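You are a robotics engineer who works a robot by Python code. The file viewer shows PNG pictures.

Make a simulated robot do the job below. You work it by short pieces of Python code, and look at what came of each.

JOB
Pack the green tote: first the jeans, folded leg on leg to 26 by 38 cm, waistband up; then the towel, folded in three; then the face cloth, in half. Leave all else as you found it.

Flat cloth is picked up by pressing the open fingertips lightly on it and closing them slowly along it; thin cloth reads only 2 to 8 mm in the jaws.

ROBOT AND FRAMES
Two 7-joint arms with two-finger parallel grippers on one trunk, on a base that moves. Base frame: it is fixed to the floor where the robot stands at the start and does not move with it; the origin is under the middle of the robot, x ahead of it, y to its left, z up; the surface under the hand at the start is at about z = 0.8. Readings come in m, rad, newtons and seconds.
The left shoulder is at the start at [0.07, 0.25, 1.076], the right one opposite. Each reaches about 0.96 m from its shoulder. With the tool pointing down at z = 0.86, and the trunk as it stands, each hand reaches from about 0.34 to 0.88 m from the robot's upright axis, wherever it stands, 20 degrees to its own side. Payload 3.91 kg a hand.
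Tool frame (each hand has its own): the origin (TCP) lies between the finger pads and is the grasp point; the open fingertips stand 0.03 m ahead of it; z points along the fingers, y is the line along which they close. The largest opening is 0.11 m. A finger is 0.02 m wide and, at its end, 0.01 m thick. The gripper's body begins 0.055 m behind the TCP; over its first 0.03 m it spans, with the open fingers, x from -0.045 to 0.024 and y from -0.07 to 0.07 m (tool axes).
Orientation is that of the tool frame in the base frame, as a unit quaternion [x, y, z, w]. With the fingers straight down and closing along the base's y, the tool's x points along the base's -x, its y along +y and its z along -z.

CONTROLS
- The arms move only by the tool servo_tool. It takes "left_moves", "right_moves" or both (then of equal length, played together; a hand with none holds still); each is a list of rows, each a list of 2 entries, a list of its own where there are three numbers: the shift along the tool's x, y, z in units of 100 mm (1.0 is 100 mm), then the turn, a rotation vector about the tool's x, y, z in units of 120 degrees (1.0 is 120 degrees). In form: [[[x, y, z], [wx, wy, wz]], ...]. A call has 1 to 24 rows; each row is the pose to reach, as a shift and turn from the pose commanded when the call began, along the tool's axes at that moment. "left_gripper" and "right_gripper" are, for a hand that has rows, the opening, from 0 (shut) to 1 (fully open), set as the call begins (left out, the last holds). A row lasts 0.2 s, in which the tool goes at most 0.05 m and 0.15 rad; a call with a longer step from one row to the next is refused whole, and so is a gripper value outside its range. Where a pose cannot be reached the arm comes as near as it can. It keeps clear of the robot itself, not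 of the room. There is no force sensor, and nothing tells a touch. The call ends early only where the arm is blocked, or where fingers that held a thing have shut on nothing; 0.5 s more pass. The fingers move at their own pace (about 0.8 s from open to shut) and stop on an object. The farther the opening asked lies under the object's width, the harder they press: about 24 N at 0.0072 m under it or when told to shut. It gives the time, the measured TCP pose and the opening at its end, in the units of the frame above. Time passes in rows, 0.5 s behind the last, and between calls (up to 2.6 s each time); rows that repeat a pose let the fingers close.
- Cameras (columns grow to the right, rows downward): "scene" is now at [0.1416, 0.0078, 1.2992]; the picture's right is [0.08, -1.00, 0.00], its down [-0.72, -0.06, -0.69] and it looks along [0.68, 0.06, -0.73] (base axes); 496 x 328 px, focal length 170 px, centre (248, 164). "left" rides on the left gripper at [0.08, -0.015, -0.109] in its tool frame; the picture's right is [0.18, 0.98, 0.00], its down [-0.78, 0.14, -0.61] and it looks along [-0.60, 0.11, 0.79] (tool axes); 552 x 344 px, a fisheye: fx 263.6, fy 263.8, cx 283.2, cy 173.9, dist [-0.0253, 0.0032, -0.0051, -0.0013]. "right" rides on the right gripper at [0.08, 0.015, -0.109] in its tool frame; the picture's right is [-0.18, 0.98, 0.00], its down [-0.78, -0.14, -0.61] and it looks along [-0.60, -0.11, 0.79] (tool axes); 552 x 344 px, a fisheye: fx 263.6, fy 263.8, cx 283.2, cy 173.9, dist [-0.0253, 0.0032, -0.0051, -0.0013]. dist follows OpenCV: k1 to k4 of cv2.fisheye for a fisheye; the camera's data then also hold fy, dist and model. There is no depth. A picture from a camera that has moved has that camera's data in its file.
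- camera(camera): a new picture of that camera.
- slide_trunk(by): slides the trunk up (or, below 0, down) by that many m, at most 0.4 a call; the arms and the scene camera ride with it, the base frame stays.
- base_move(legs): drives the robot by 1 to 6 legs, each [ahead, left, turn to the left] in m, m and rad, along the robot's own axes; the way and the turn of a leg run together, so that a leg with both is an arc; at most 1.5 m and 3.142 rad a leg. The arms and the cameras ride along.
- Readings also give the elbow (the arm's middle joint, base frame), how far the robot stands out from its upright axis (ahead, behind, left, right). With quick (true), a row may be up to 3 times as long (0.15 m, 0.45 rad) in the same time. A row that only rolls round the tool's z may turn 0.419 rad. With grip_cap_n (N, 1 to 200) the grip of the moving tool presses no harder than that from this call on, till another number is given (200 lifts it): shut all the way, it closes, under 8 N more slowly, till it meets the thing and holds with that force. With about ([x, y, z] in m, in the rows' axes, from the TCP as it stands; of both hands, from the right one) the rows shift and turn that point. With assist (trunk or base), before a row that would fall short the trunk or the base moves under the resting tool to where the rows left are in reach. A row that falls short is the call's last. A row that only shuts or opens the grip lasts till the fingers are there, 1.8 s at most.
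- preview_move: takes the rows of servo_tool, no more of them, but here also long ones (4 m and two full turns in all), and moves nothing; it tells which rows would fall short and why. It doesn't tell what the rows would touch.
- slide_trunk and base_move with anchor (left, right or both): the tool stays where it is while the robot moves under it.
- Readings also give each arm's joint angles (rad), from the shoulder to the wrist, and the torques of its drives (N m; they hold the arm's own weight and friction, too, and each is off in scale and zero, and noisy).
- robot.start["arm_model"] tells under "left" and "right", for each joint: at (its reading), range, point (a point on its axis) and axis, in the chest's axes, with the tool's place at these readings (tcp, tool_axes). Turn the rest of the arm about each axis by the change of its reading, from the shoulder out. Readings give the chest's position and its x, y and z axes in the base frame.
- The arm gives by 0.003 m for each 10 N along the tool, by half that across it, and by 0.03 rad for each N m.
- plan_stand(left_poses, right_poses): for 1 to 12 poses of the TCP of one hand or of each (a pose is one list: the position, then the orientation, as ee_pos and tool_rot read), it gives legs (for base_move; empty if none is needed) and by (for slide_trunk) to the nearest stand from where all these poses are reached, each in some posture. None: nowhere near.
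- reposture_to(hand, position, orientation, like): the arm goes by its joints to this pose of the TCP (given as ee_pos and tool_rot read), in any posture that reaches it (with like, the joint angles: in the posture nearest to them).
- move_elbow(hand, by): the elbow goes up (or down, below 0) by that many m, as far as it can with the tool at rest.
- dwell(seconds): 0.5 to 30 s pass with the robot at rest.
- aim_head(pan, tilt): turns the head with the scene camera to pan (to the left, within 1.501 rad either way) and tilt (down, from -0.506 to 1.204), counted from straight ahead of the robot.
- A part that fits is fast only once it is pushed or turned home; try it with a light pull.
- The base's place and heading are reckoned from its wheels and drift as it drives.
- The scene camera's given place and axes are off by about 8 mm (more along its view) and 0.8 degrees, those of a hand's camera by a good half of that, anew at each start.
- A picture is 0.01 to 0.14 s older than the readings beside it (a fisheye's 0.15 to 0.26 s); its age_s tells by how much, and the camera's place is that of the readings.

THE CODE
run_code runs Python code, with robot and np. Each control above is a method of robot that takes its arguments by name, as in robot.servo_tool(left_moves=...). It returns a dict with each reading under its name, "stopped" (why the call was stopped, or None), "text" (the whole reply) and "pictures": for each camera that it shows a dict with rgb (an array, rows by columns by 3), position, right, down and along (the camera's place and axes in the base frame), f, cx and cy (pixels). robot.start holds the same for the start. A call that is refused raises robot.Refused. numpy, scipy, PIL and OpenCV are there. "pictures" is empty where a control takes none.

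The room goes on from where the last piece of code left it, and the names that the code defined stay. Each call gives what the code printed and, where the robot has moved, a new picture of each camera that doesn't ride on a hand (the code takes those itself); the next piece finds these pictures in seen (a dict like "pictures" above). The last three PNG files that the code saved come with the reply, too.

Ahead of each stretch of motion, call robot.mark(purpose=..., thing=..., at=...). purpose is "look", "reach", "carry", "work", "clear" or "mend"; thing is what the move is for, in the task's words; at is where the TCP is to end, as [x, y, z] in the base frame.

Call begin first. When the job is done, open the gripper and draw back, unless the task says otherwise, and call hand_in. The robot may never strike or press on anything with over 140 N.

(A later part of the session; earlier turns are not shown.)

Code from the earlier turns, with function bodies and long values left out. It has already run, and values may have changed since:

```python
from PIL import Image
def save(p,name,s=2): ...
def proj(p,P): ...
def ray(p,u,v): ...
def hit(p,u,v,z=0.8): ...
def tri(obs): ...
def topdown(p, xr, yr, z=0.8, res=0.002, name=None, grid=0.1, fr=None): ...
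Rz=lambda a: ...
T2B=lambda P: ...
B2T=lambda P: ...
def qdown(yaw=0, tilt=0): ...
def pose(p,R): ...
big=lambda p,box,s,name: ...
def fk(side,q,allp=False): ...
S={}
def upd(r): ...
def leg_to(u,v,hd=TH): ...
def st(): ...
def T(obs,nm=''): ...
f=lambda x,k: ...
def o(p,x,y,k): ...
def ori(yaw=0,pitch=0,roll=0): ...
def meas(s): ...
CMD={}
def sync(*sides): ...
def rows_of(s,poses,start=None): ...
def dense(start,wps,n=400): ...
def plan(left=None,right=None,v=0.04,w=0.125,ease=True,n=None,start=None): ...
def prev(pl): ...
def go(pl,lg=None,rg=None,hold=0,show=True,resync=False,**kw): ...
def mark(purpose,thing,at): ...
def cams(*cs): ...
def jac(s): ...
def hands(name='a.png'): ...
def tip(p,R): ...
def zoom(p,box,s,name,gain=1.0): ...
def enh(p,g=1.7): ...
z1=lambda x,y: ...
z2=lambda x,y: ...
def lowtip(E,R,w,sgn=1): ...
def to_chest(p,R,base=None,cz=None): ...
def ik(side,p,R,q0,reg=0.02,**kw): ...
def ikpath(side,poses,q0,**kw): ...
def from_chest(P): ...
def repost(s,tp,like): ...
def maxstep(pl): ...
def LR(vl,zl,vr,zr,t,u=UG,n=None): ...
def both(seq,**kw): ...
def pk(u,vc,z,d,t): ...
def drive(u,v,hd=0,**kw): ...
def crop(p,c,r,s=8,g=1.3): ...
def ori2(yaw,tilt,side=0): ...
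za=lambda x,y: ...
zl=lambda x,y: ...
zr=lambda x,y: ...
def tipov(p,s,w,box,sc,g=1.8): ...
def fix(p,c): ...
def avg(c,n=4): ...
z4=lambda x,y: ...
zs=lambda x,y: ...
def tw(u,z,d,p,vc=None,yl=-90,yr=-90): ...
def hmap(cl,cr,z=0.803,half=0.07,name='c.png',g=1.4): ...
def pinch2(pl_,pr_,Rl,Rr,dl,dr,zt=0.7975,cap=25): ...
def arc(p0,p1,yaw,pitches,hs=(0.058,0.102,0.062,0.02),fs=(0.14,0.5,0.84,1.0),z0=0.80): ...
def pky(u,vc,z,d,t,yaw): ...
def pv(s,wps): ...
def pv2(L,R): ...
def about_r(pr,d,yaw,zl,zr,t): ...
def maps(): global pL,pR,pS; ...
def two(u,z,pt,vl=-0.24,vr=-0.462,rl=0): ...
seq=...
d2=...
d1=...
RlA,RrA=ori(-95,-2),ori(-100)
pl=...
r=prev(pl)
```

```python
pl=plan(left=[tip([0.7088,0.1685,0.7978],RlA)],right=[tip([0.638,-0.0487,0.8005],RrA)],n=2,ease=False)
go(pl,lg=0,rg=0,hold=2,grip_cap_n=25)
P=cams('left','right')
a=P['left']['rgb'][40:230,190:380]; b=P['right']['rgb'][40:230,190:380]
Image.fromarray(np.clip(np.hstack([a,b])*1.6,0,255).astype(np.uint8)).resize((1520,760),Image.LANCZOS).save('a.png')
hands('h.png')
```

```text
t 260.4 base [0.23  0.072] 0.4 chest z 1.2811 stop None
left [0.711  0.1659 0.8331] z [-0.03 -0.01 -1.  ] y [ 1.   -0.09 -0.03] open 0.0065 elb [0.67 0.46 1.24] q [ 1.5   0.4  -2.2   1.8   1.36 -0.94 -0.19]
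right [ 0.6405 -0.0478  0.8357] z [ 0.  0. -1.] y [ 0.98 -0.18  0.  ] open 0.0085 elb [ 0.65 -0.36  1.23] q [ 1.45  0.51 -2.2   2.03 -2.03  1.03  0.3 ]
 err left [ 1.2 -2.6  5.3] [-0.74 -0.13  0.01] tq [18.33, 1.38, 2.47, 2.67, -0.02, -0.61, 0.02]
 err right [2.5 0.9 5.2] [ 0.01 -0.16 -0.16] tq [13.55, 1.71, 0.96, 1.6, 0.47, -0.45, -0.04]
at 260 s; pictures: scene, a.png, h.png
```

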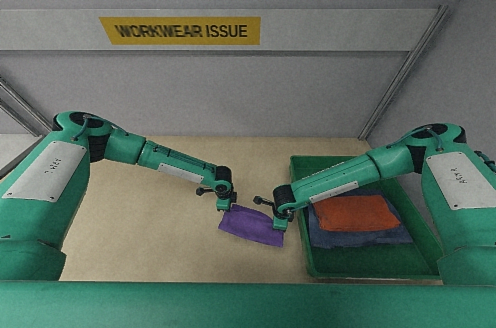

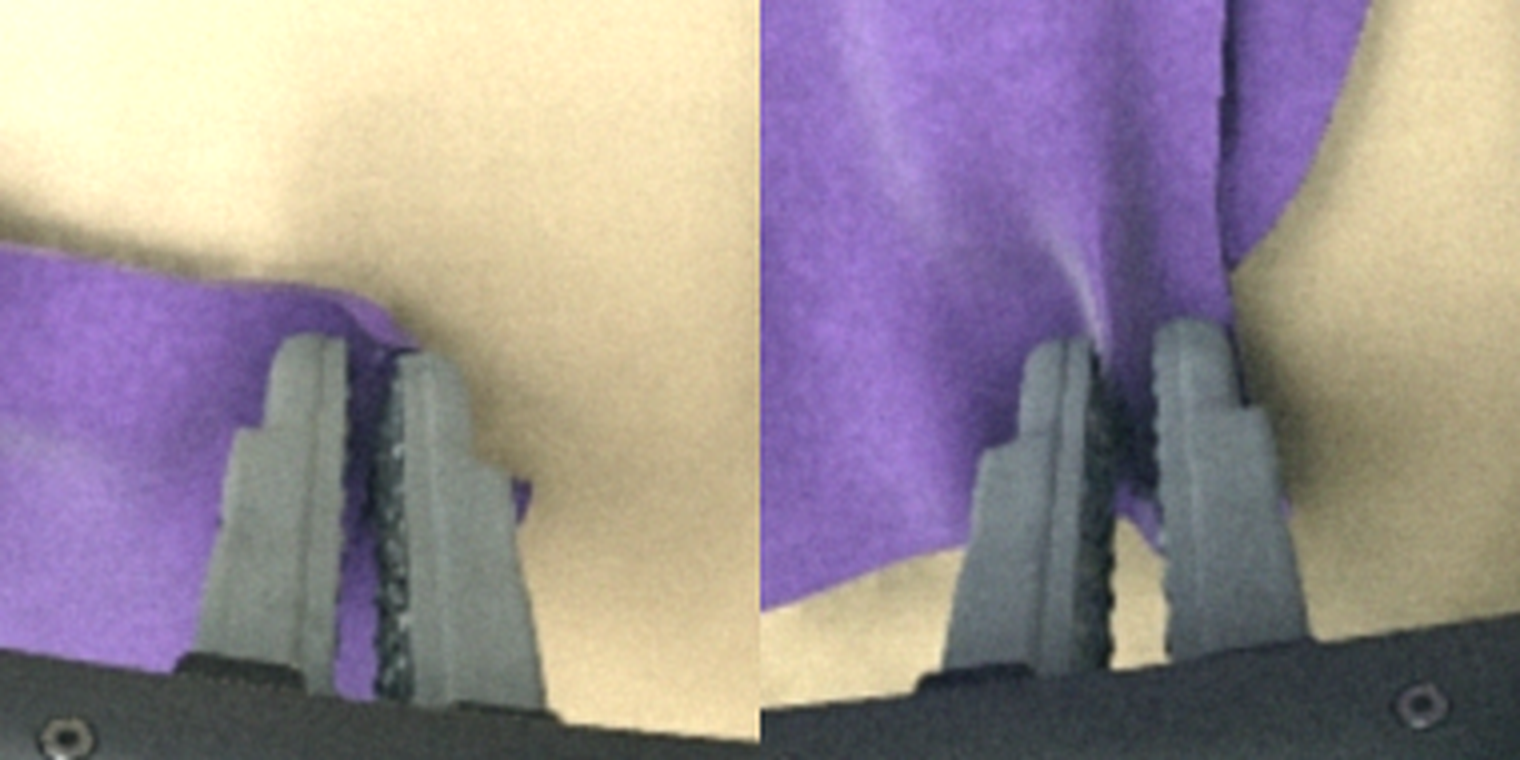

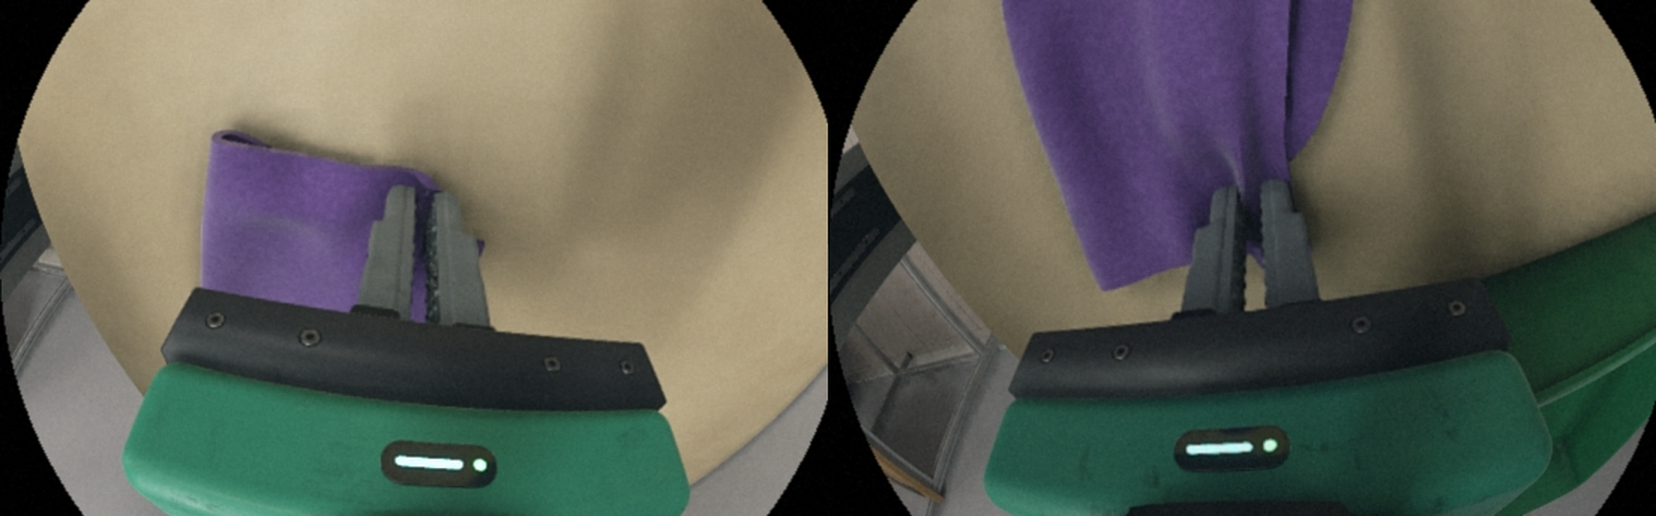

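```python
mark('carry','face cloth',[0.645,-0.35,0.89])
pl=plan(left=[tip([0.702,0.168,0.83],ori(-97,0)),tip([0.69,0.168,0.875],ori(-100,3))],right=[tip([0.634,-0.046,0.83],ori(-100,0)),tip([0.63,-0.046,0.868],ori(-100,3))],v=0.02)
go(pl); hands('h.png')
pS=avg('scene',6); zoom(pS,(190,165,310,255),8,'b.png',1.4)
```

```text
t 262.0 base [0.23  0.072] 0.4 chest z 1.2809 stop None
left [0.6887 0.168  0.9051] z [ 0.05 -0.01 -1.  ] y [ 0.98 -0.18  0.05] open 0.0031 elb [0.67 0.48 1.3 ] q [ 1.64  0.45 -2.19  2.02  1.29 -1.01 -0.1 ]
right [ 0.6289 -0.046   0.8988] z [ 0.05  0.   -1.  ] y [ 0.98 -0.18  0.05] open 0.0078 elb [ 0.65 -0.37  1.26] q [ 1.56  0.55 -2.16  2.19 -2.02  1.11  0.38]
 err left [ 0.3 -0.   0.1] [-0.3  -0.04 -0.11] tq [23.71, -1.56, 8.24, 3.14, -0.06, -0.14, 0.03]
 err right [0.4 0.  0.8] [ 0.1   0.08 -0.25] tq [19.0, 2.23, 4.69, 1.83, -0.21, 0.07, 0.01]
at 262 s; pictures: scene, h.png, b.png
```

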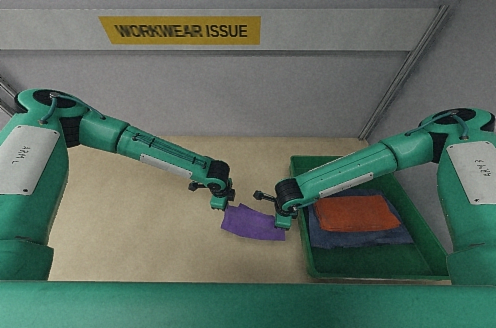

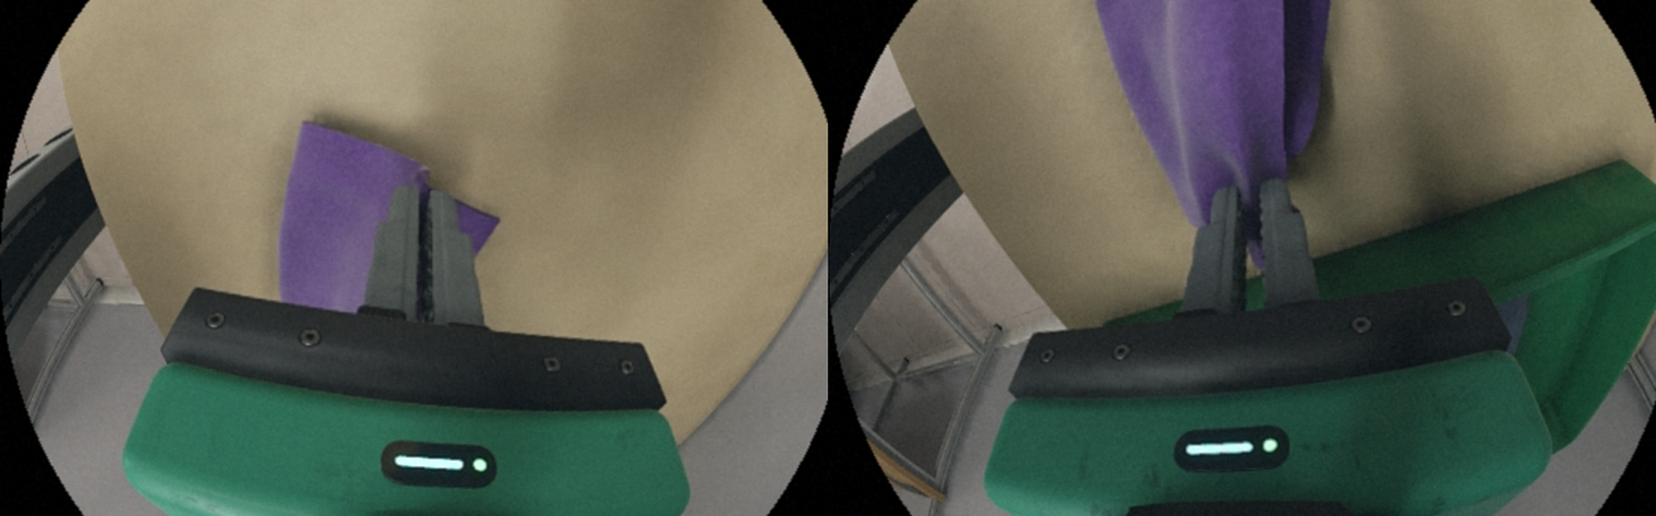

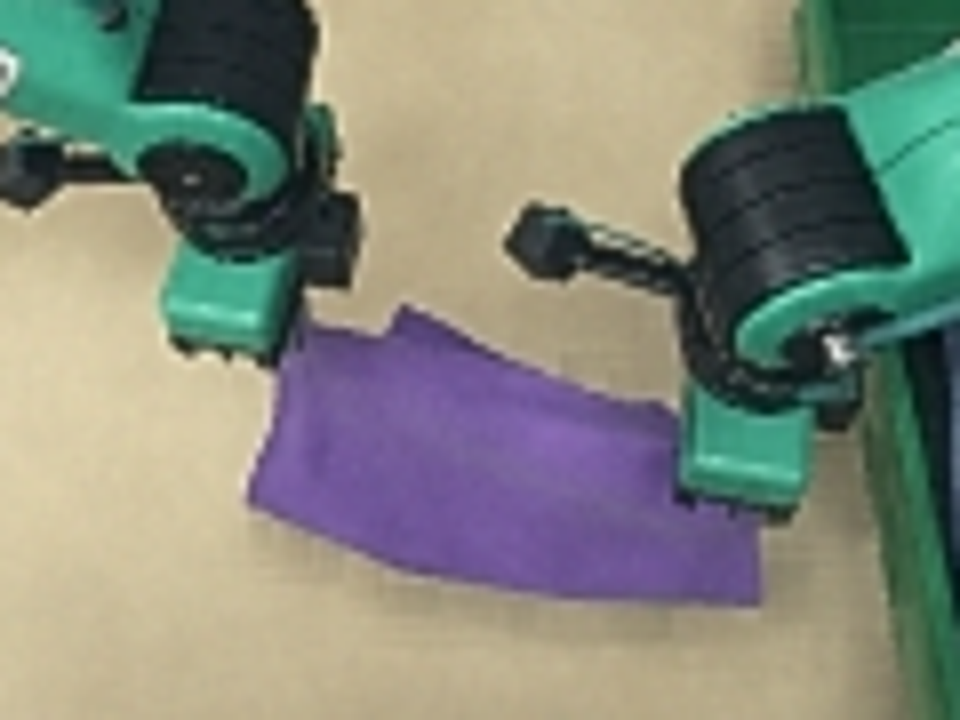

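```python
maps()
print({s:np.round(CMD[s][0]+0.03*CMD[s][1][:,2],3) for s in CMD})
```

```text
{'left': array([0.69 , 0.168, 0.875]), 'right': array([ 0.63 , -0.046,  0.868])}
at 262 s; pictures: c.png
```

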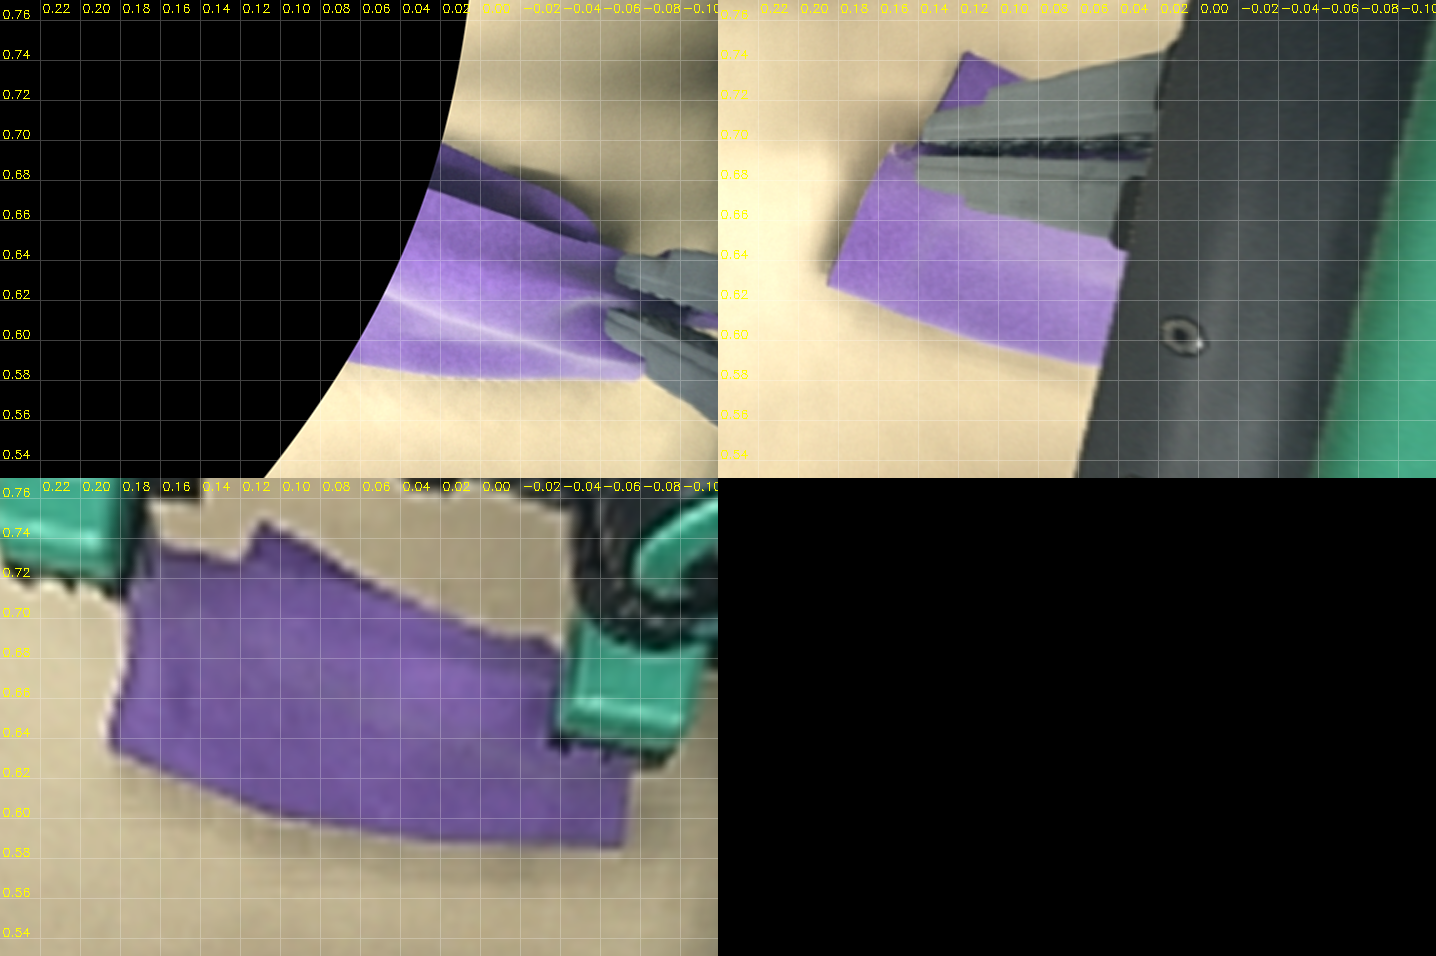

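```python
mark('mend','face cloth',[0.52,0.185,0.875])
p1=plan(left=[tip([0.645,0.176,0.90],ori(-94,6)),tip([0.60,0.180,0.905],ori(-88,8))],right=[tip([0.645,-0.038,0.895],ori(-92,5)),tip([0.65,-0.032,0.903],ori(-84,6))],v=0.022)
p2=plan(left=[tip([0.585,0.182,0.902],ori(-88,9)),tip([0.545,0.186,0.875],ori(-89,11)),tip([0.518,0.188,0.835],ori(-90,12))],right=[tip([0.648,-0.032,0.907],ori(-84,6)),tip([0.635,-0.033,0.925],ori(-86,4)),tip([0.60,-0.035,0.925],ori(-90,0))],v=0.018,start={s:p1[s][-1] for s in p1})
print(len(p1['left']),len(p2['left']))
r=prev({s:p1[s]+p2[s] for s in p1})
if 'every row' in r['text']:
    go(p1,show=False); go(p2,rg=0.028); hands('h.png')
    pS=avg('scene',6); topdown(pS,(0.42,0.82),(-0.14,0.26),fr=T2B,z=0.803,res=0.0005,grid=0.05,name='b.png')
```

```text
6 8
every row is in reach
t 266.4 base [0.23  0.072] 0.4 chest z 1.28 stop None
left [0.5113 0.1876 0.8641] z [ 0.21 -0.01 -0.98] y [0.98 0.   0.21] open 0.0031 elb [0.65 0.49 1.18] q [ 1.32  0.46 -2.26  2.41  0.6  -1.37  0.64]
right [ 0.6001 -0.0346  0.9558] z [ 0. -0. -1.] y [ 1. -0.  0.] open 0.0275 elb [ 0.65 -0.36  1.31] q [ 1.67  0.53 -2.12  2.29 -1.85  1.14  0.24]
 err left [-0.5 -0.4 -0.2] [-0.47  0.13  0.05] tq [18.16, -0.23, 5.48, 8.92, -0.08, 0.01, -0.05]
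 err right [0.1 0.4 0.8] [-0.16 -0.03 -0.11] tq [18.43, 2.05, 5.25, 1.45, -0.15, -0.06, -0.06]
at 266 s; pictures: scene, h.png, b.png
```

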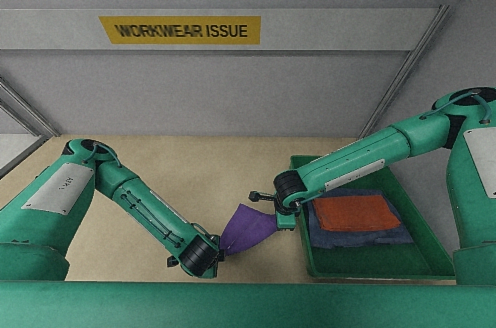

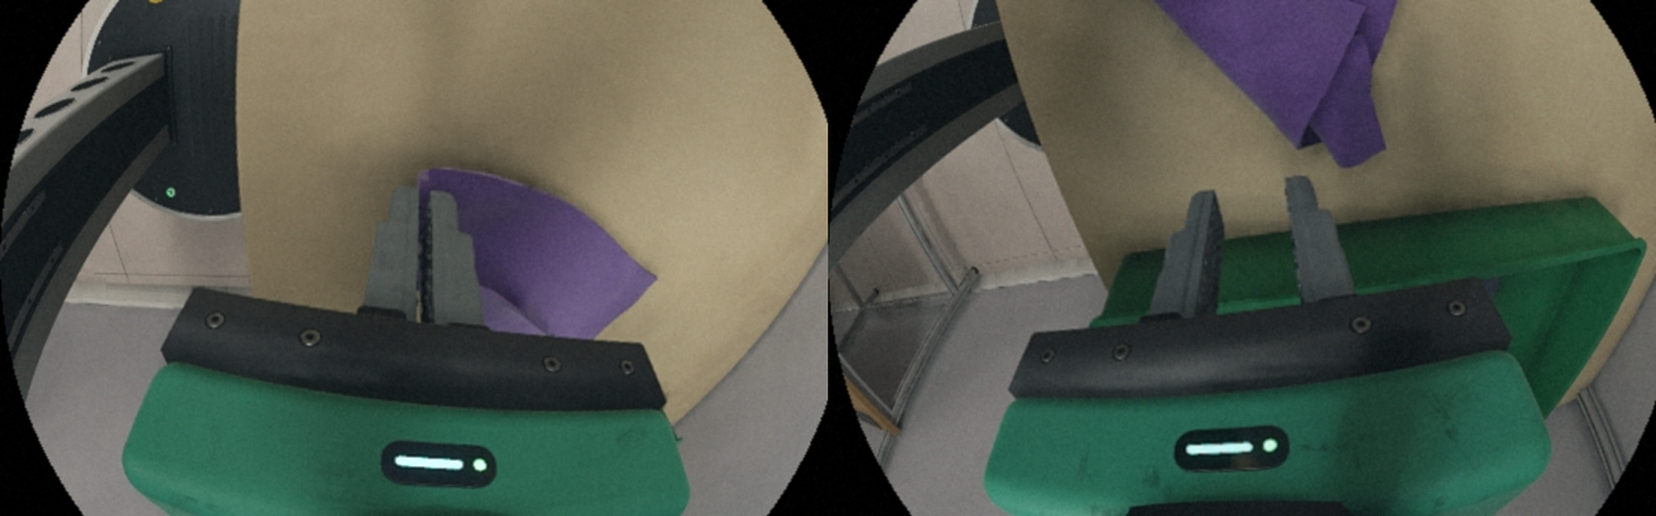

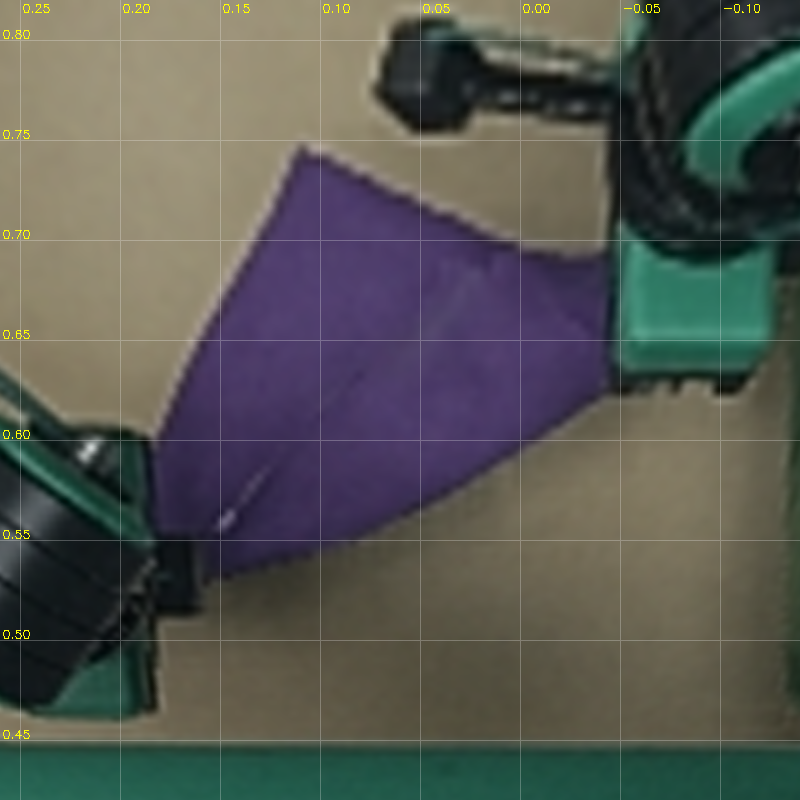

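```python
pR=avg('right',10); pL=avg('left',8); pS=avg('scene',10)
zoom(pR,(200,0,420,140),6,'a.png',2.0)
topdown(enh(pR,1.8),(0.56,0.76),(-0.12,0.10),fr=T2B,res=0.0003,grid=0.02,z=0.804,name='b.png')
zoom(pS,(205,190,305,270),10,'c.png',1.8)
```

```text
at 266 s; pictures: a.png, b.png, c.png
```

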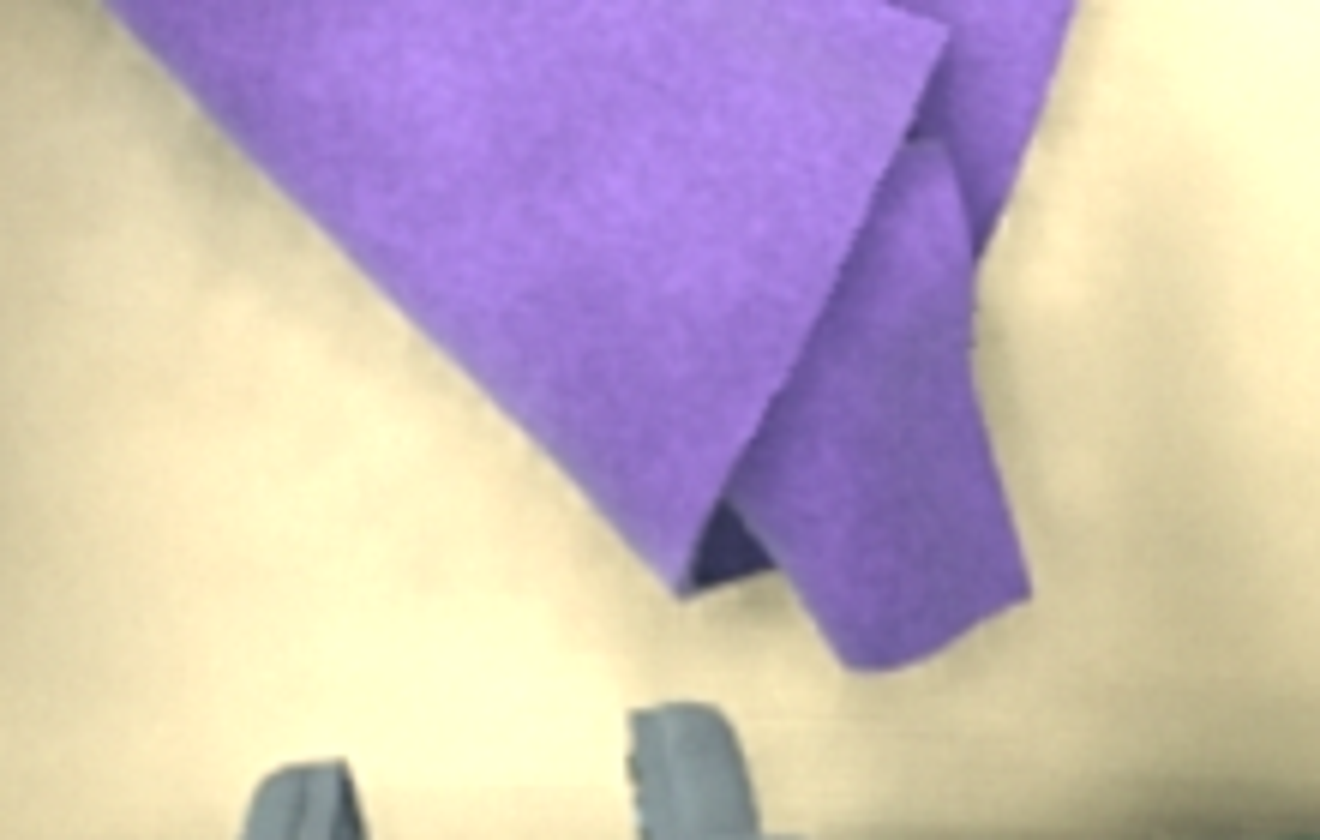

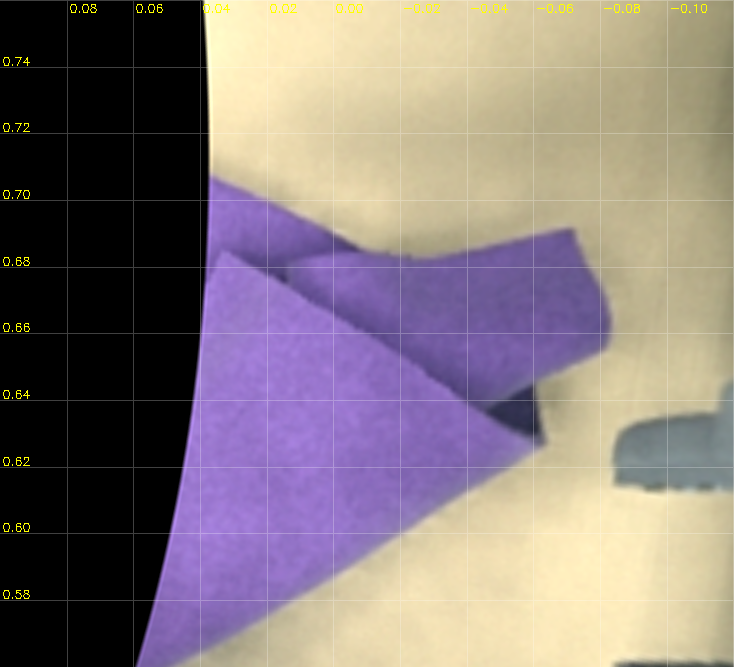

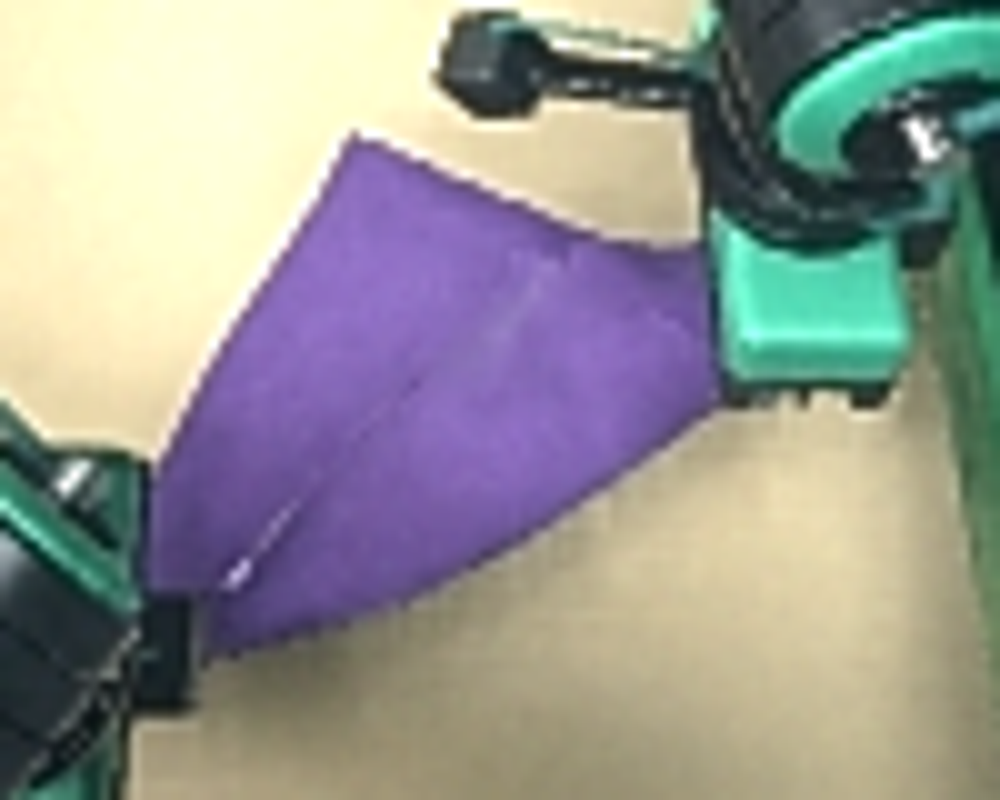

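```python
mark('mend','face cloth',[0.727,0.097,0.828])
RlD=ori(-114)
p0=plan(left=[tip([0.518,0.188,0.837],ori(-90,12))],n=1,ease=False)
p1=plan(left=[tip([0.535,0.186,0.878],ori(-91,9)),tip([0.66,0.135,0.885],ori(-106,2)),tip([0.727,0.097,0.838],RlD)],v=0.035,start={'left':p0['left'][-1]})
pl={'left':p0['left']*2+p1['left']}
r=prev(pl); print(len(pl['left']))
if 'every row' in r['text']:
    go(pl,lg=0.028); hands('h.png')
    pL=avg('left',4); topdown(enh(pL,1.4),(0.67,0.79),(0.04,0.16),fr=T2B,res=0.12/700,grid=0.01,z=0.802,name='c.png')
```

```text
every row is in reach
11
t 269.3 base [0.23  0.072] 0.4 chest z 1.2813 stop None
left [0.7266 0.0969 0.8683] z [ 0. -0. -1.] y [ 0.91 -0.41  0.  ] open 0.0282 elb [0.69 0.42 1.25] q [ 1.51  0.28 -2.1   1.74  1.4  -1.04 -0.46]
right [ 0.6002 -0.035   0.9559] z [ 0. -0. -1.] y [1. 0. 0.] open 0.0275 elb [ 0.65 -0.36  1.31] q [ 1.67  0.53 -2.12  2.3  -1.86  1.14  0.24]
 err left [-0.4 -0.1  0.3] [-0.25 -0.07  0.05] tq [25.24, -0.6, 9.14, 2.18, 0.12, -0.06, 0.04]
at 269 s; pictures: scene, h.png, c.png
```

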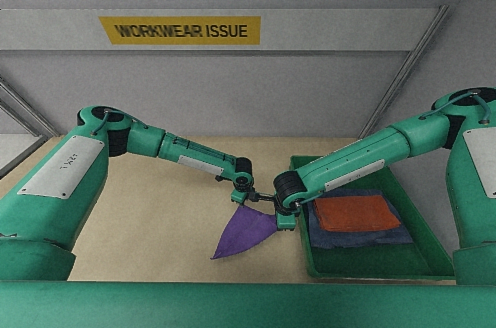

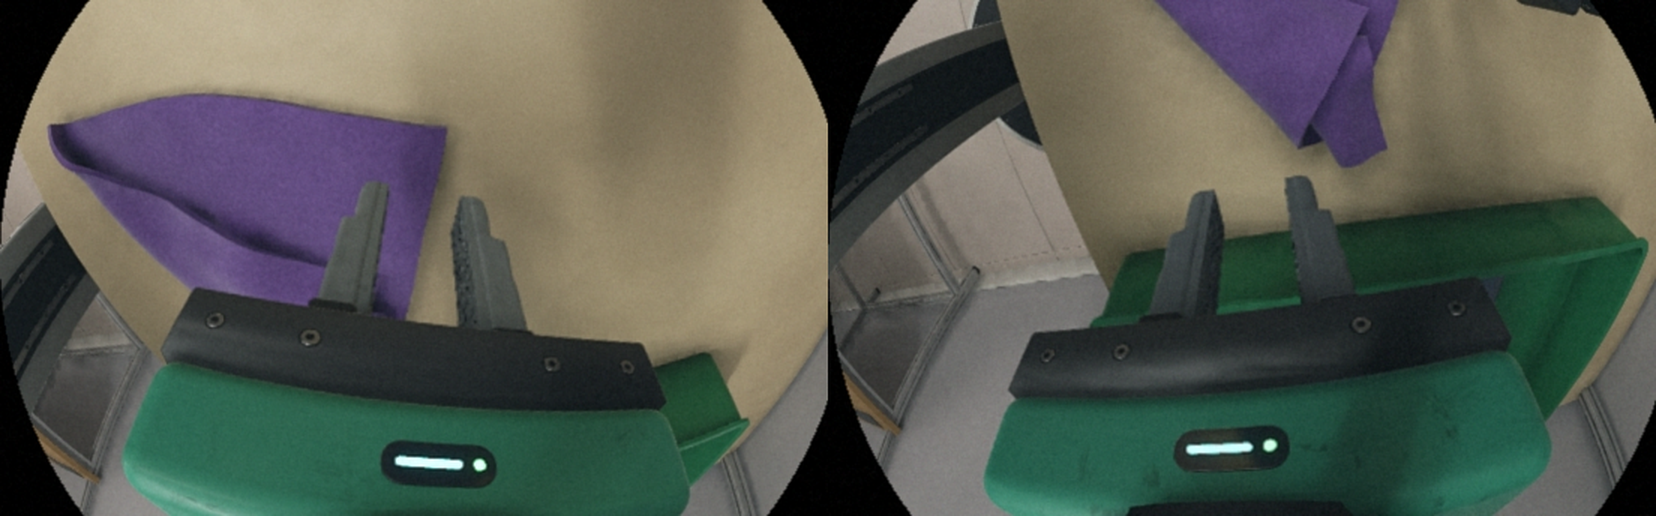

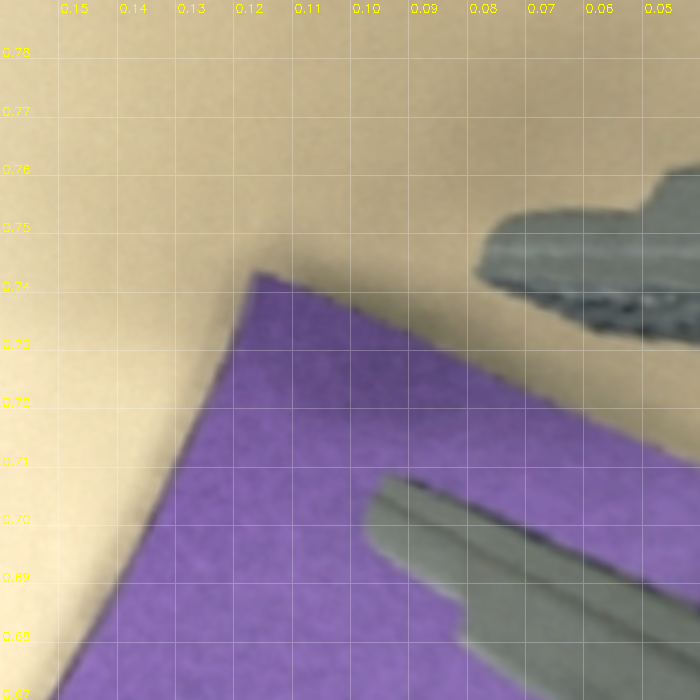

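```python
RlD=ori(-113)
go(plan(left=[tip([0.7266,0.1018,0.815],RlD),tip([0.7266,0.1018,0.7975],RlD)],v=0.02),show=False)
go(plan(left=[tip([0.7174,0.1056,0.798],RlD)],n=2,ease=False),lg=0,hold=2,grip_cap_n=25)
if S['left_opening']>0.002:
    pl=plan(left=[tip([0.712,0.135,0.808],ori(-106)),tip([0.70,0.178,0.808],ori(-96))],right=[tip([0.63,-0.042,0.905],ori(-90)),tip([0.675,-0.048,0.852],ori(-90))],v=0.02)
    r=prev(pl); print(len(pl['left']))
    if 'every row' in r['text']:
        go(pl); hands('h.png')
        pR=avg('right',6); topdown(enh(pR,1.8),(0.58,0.76),(-0.11,0.09),fr=T2B,res=0.00025,grid=0.02,z=0.803,name='b.png')
        pS=avg('scene',6); zoom(pS,(195,185,305,275),9,'c.png',1.6)
```

```text
t 271.3 base [0.23  0.072] 0.4 chest z 1.2811 stop None
left [0.7181 0.1038 0.8313] z [ 0.   -0.01 -1.  ] y [ 0.92 -0.39  0.01] open 0.0041 elb [0.68 0.42 1.22] q [ 1.44  0.28 -2.12  1.72  1.32 -1.01 -0.43]
right [ 0.6002 -0.0356  0.9557] z [ 0.  0. -1.] y [1. 0. 0.] open 0.0275 elb [ 0.65 -0.36  1.31] q [ 1.67  0.53 -2.12  2.29 -1.86  1.14  0.24]
 err left [ 0.7 -1.8  3.3] [-0.41 -0.23  0.13] tq [20.05, 0.29, 4.89, 2.91, 0.2, -0.22, 0.09]
every row is in reach
7
t 273.8 base [0.23  0.072] 0.4 chest z 1.2823 stop None
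left [0.6994 0.1777 0.8385] z [ 0. -0. -1.] y [ 0.99 -0.1   0.  ] open 0.0041 elb [0.66 0.49 1.23] q [ 1.46  0.47 -2.15  1.87  1.25 -1.   -0.15]
right [ 0.6751 -0.0476  0.8827] z [ 0. -0. -1.] y [1. 0. 0.] open 0.0275 elb [ 0.66 -0.36  1.27] q [ 1.57  0.52 -2.18  2.02 -1.87  1.03  0.02]
 err left [-0.6 -0.3  0.5] [-0.23 -0.11  0.01] tq [24.38, -0.31, 8.79, 4.33, 0.1, -0.14, 0.02]
 err right [0.1 0.4 0.7] [-0.07 -0.09  0.05] tq [19.86, 1.93, 5.9, 0.39, -0.22, -0.21, 0.0]
at 274 s; pictures: scene, h.png, b.png, c.png
```

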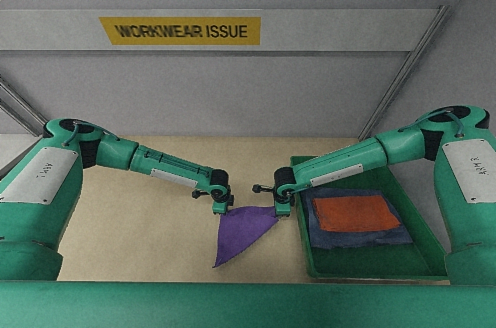

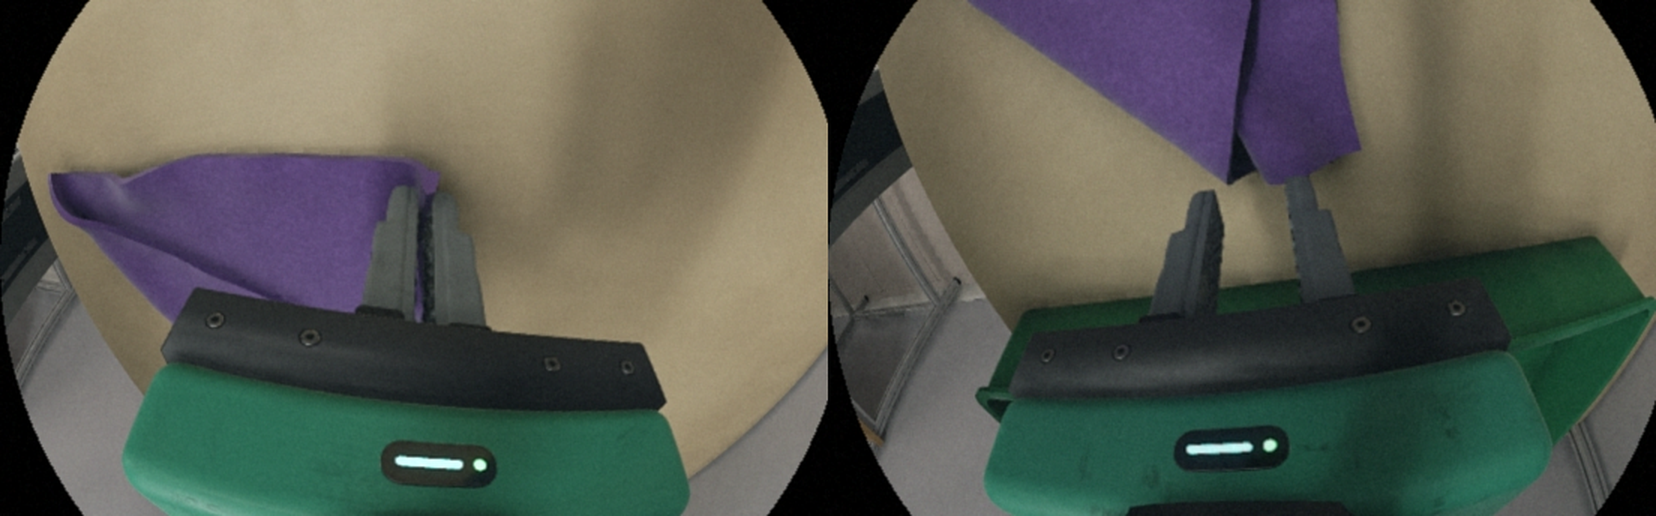

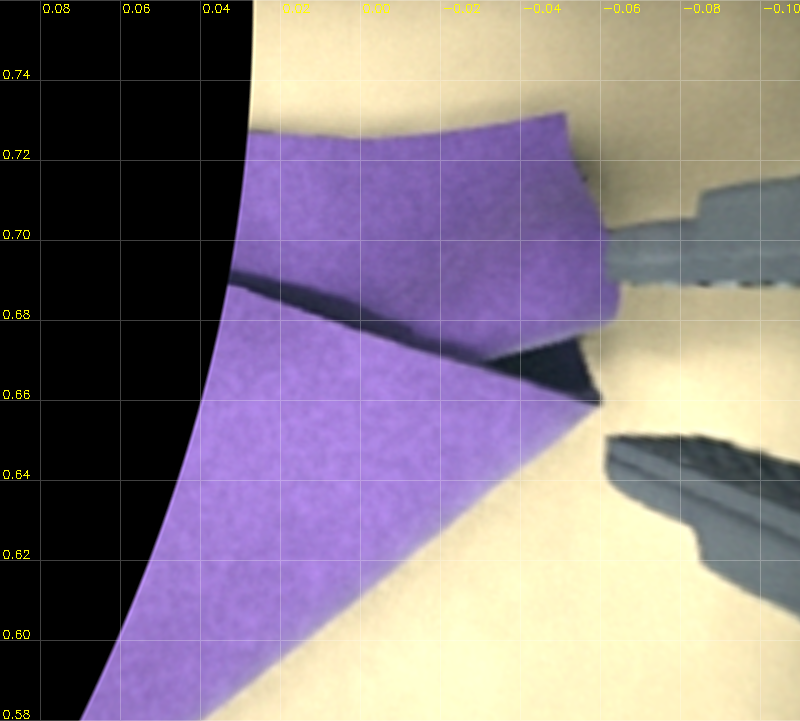

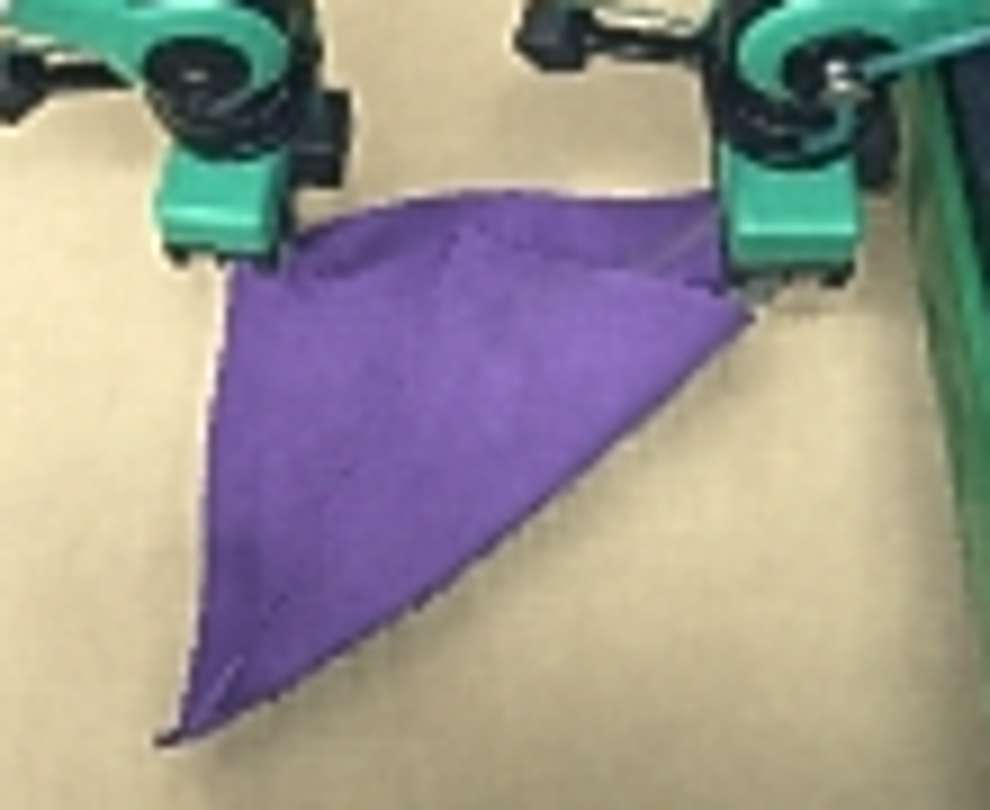

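```python
RrC=ori(-87,-5)
pl=plan(right=[tip([0.714,-0.029,0.838],ori(-88,-3)),tip([0.7195,-0.026,0.815],RrC),tip([0.7195,-0.026,0.7985],RrC)],v=0.02)
r=prev(pl)
if 'every row' in r['text']:
    go(pl); pR=avg('right',6); zoom(pR,(190,40,380,230),5,'a.png',1.8)
```

```text
every row is in reach
t 275.5 base [0.23  0.072] 0.4 chest z 1.2824 stop None
left [0.6999 0.1777 0.8381] z [ 0. -0. -1.] y [ 0.99 -0.1   0.  ] open 0.0041 elb [0.66 0.49 1.23] q [ 1.46  0.46 -2.15  1.87  1.25 -1.   -0.15]
right [ 0.7224 -0.0258  0.8303] z [-0.09 -0.   -1.  ] y [ 0.99  0.05 -0.09] open 0.0279 elb [ 0.67 -0.32  1.23] q [ 1.46  0.42 -2.14  1.74 -1.71  1.   -0.25]
 err right [0.3 0.2 1.9] [-0.27 -0.01 -0.07] tq [19.68, 1.46, 5.76, 0.13, -0.12, -0.33, -0.01]
at 275 s; pictures: scene, a.png
```

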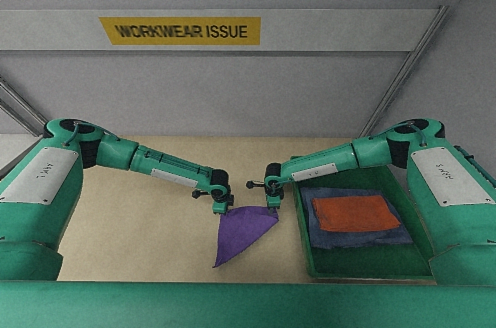

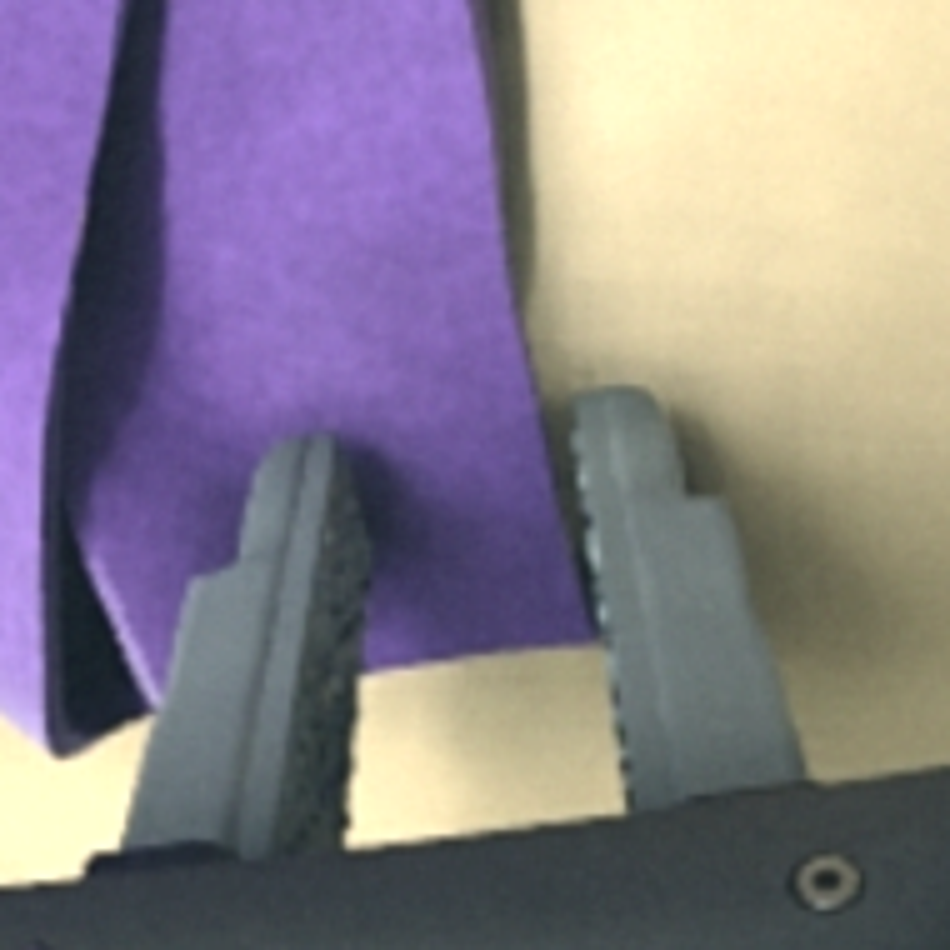

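```python
go(plan(right=[tip([0.7095,-0.0265,0.7975],ori(-87,-3))],n=2,ease=False),rg=0,hold=2,grip_cap_n=25)
if 0.002<S['right_opening']<0.0065:
    mark('carry','face cloth',[0.64,0.07,1.15])
    seq=[two(0.695,0.85,0,0.179,-0.028),two(0.66,0.98,3,0.178,-0.032),two(0.645,1.125,5,0.170,-0.042)]
    pl=both(seq,v=0.035); r=prev(pl); print(len(pl['left']))
    if 'every row' in r['text']:
        go(pl); hands('h.png')
        pS=avg('scene',6); zoom(pS,(170,130,330,270),6,'c.png',1.4)
```

```text
t 276.4 base [0.23  0.072] 0.4 chest z 1.2804 stop None
left [0.6998 0.1777 0.8383] z [ 0.   -0.01 -1.  ] y [ 0.99 -0.1   0.  ] open 0.0041 elb [0.66 0.49 1.23] q [ 1.47  0.47 -2.15  1.87  1.25 -1.01 -0.15]
right [ 0.7123 -0.0254  0.8313] z [-0.05 -0.   -1.  ] y [ 1.    0.05 -0.05] open 0.0044 elb [ 0.67 -0.33  1.24] q [ 1.48  0.42 -2.17  1.79 -1.77  0.98 -0.18]
 err right [1.3 1.1 3.8] [-0.04  0.05 -0.08] tq [17.74, 1.29, 4.34, 1.02, 0.11, -0.26, -0.05]
every row is in reach
11
t 279.5 base [0.23  0.072] 0.4 chest z 1.2811 stop None
left [0.6421 0.171  1.1552] z [ 0.08 -0.01 -1.  ] y [ 1.   -0.    0.08] open 0.0041 elb [0.61 0.54 1.42] q [ 2.    0.61 -1.81  2.27  1.76 -1.36  0.03]
right [ 0.6426 -0.0409  1.1558] z [ 0.08  0.   -1.  ] y [ 1.   -0.    0.08] open 0.0044 elb [ 0.6  -0.4   1.43] q [ 2.05  0.64 -1.87  2.29 -1.36  1.32  0.01]
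 err left [-0.3  1.   0.3] [-0.41  0.4  -0.32] tq [20.25, -3.35, 7.63, -1.98, -0.2, -0.24, 0.02]
 err right [0.2 1.1 0.9] [ 0.16  0.42 -0.13] tq [16.25, -0.69, 5.28, -3.75, -0.33, 0.17, 0.05]
at 280 s; pictures: scene, h.png, c.png
```

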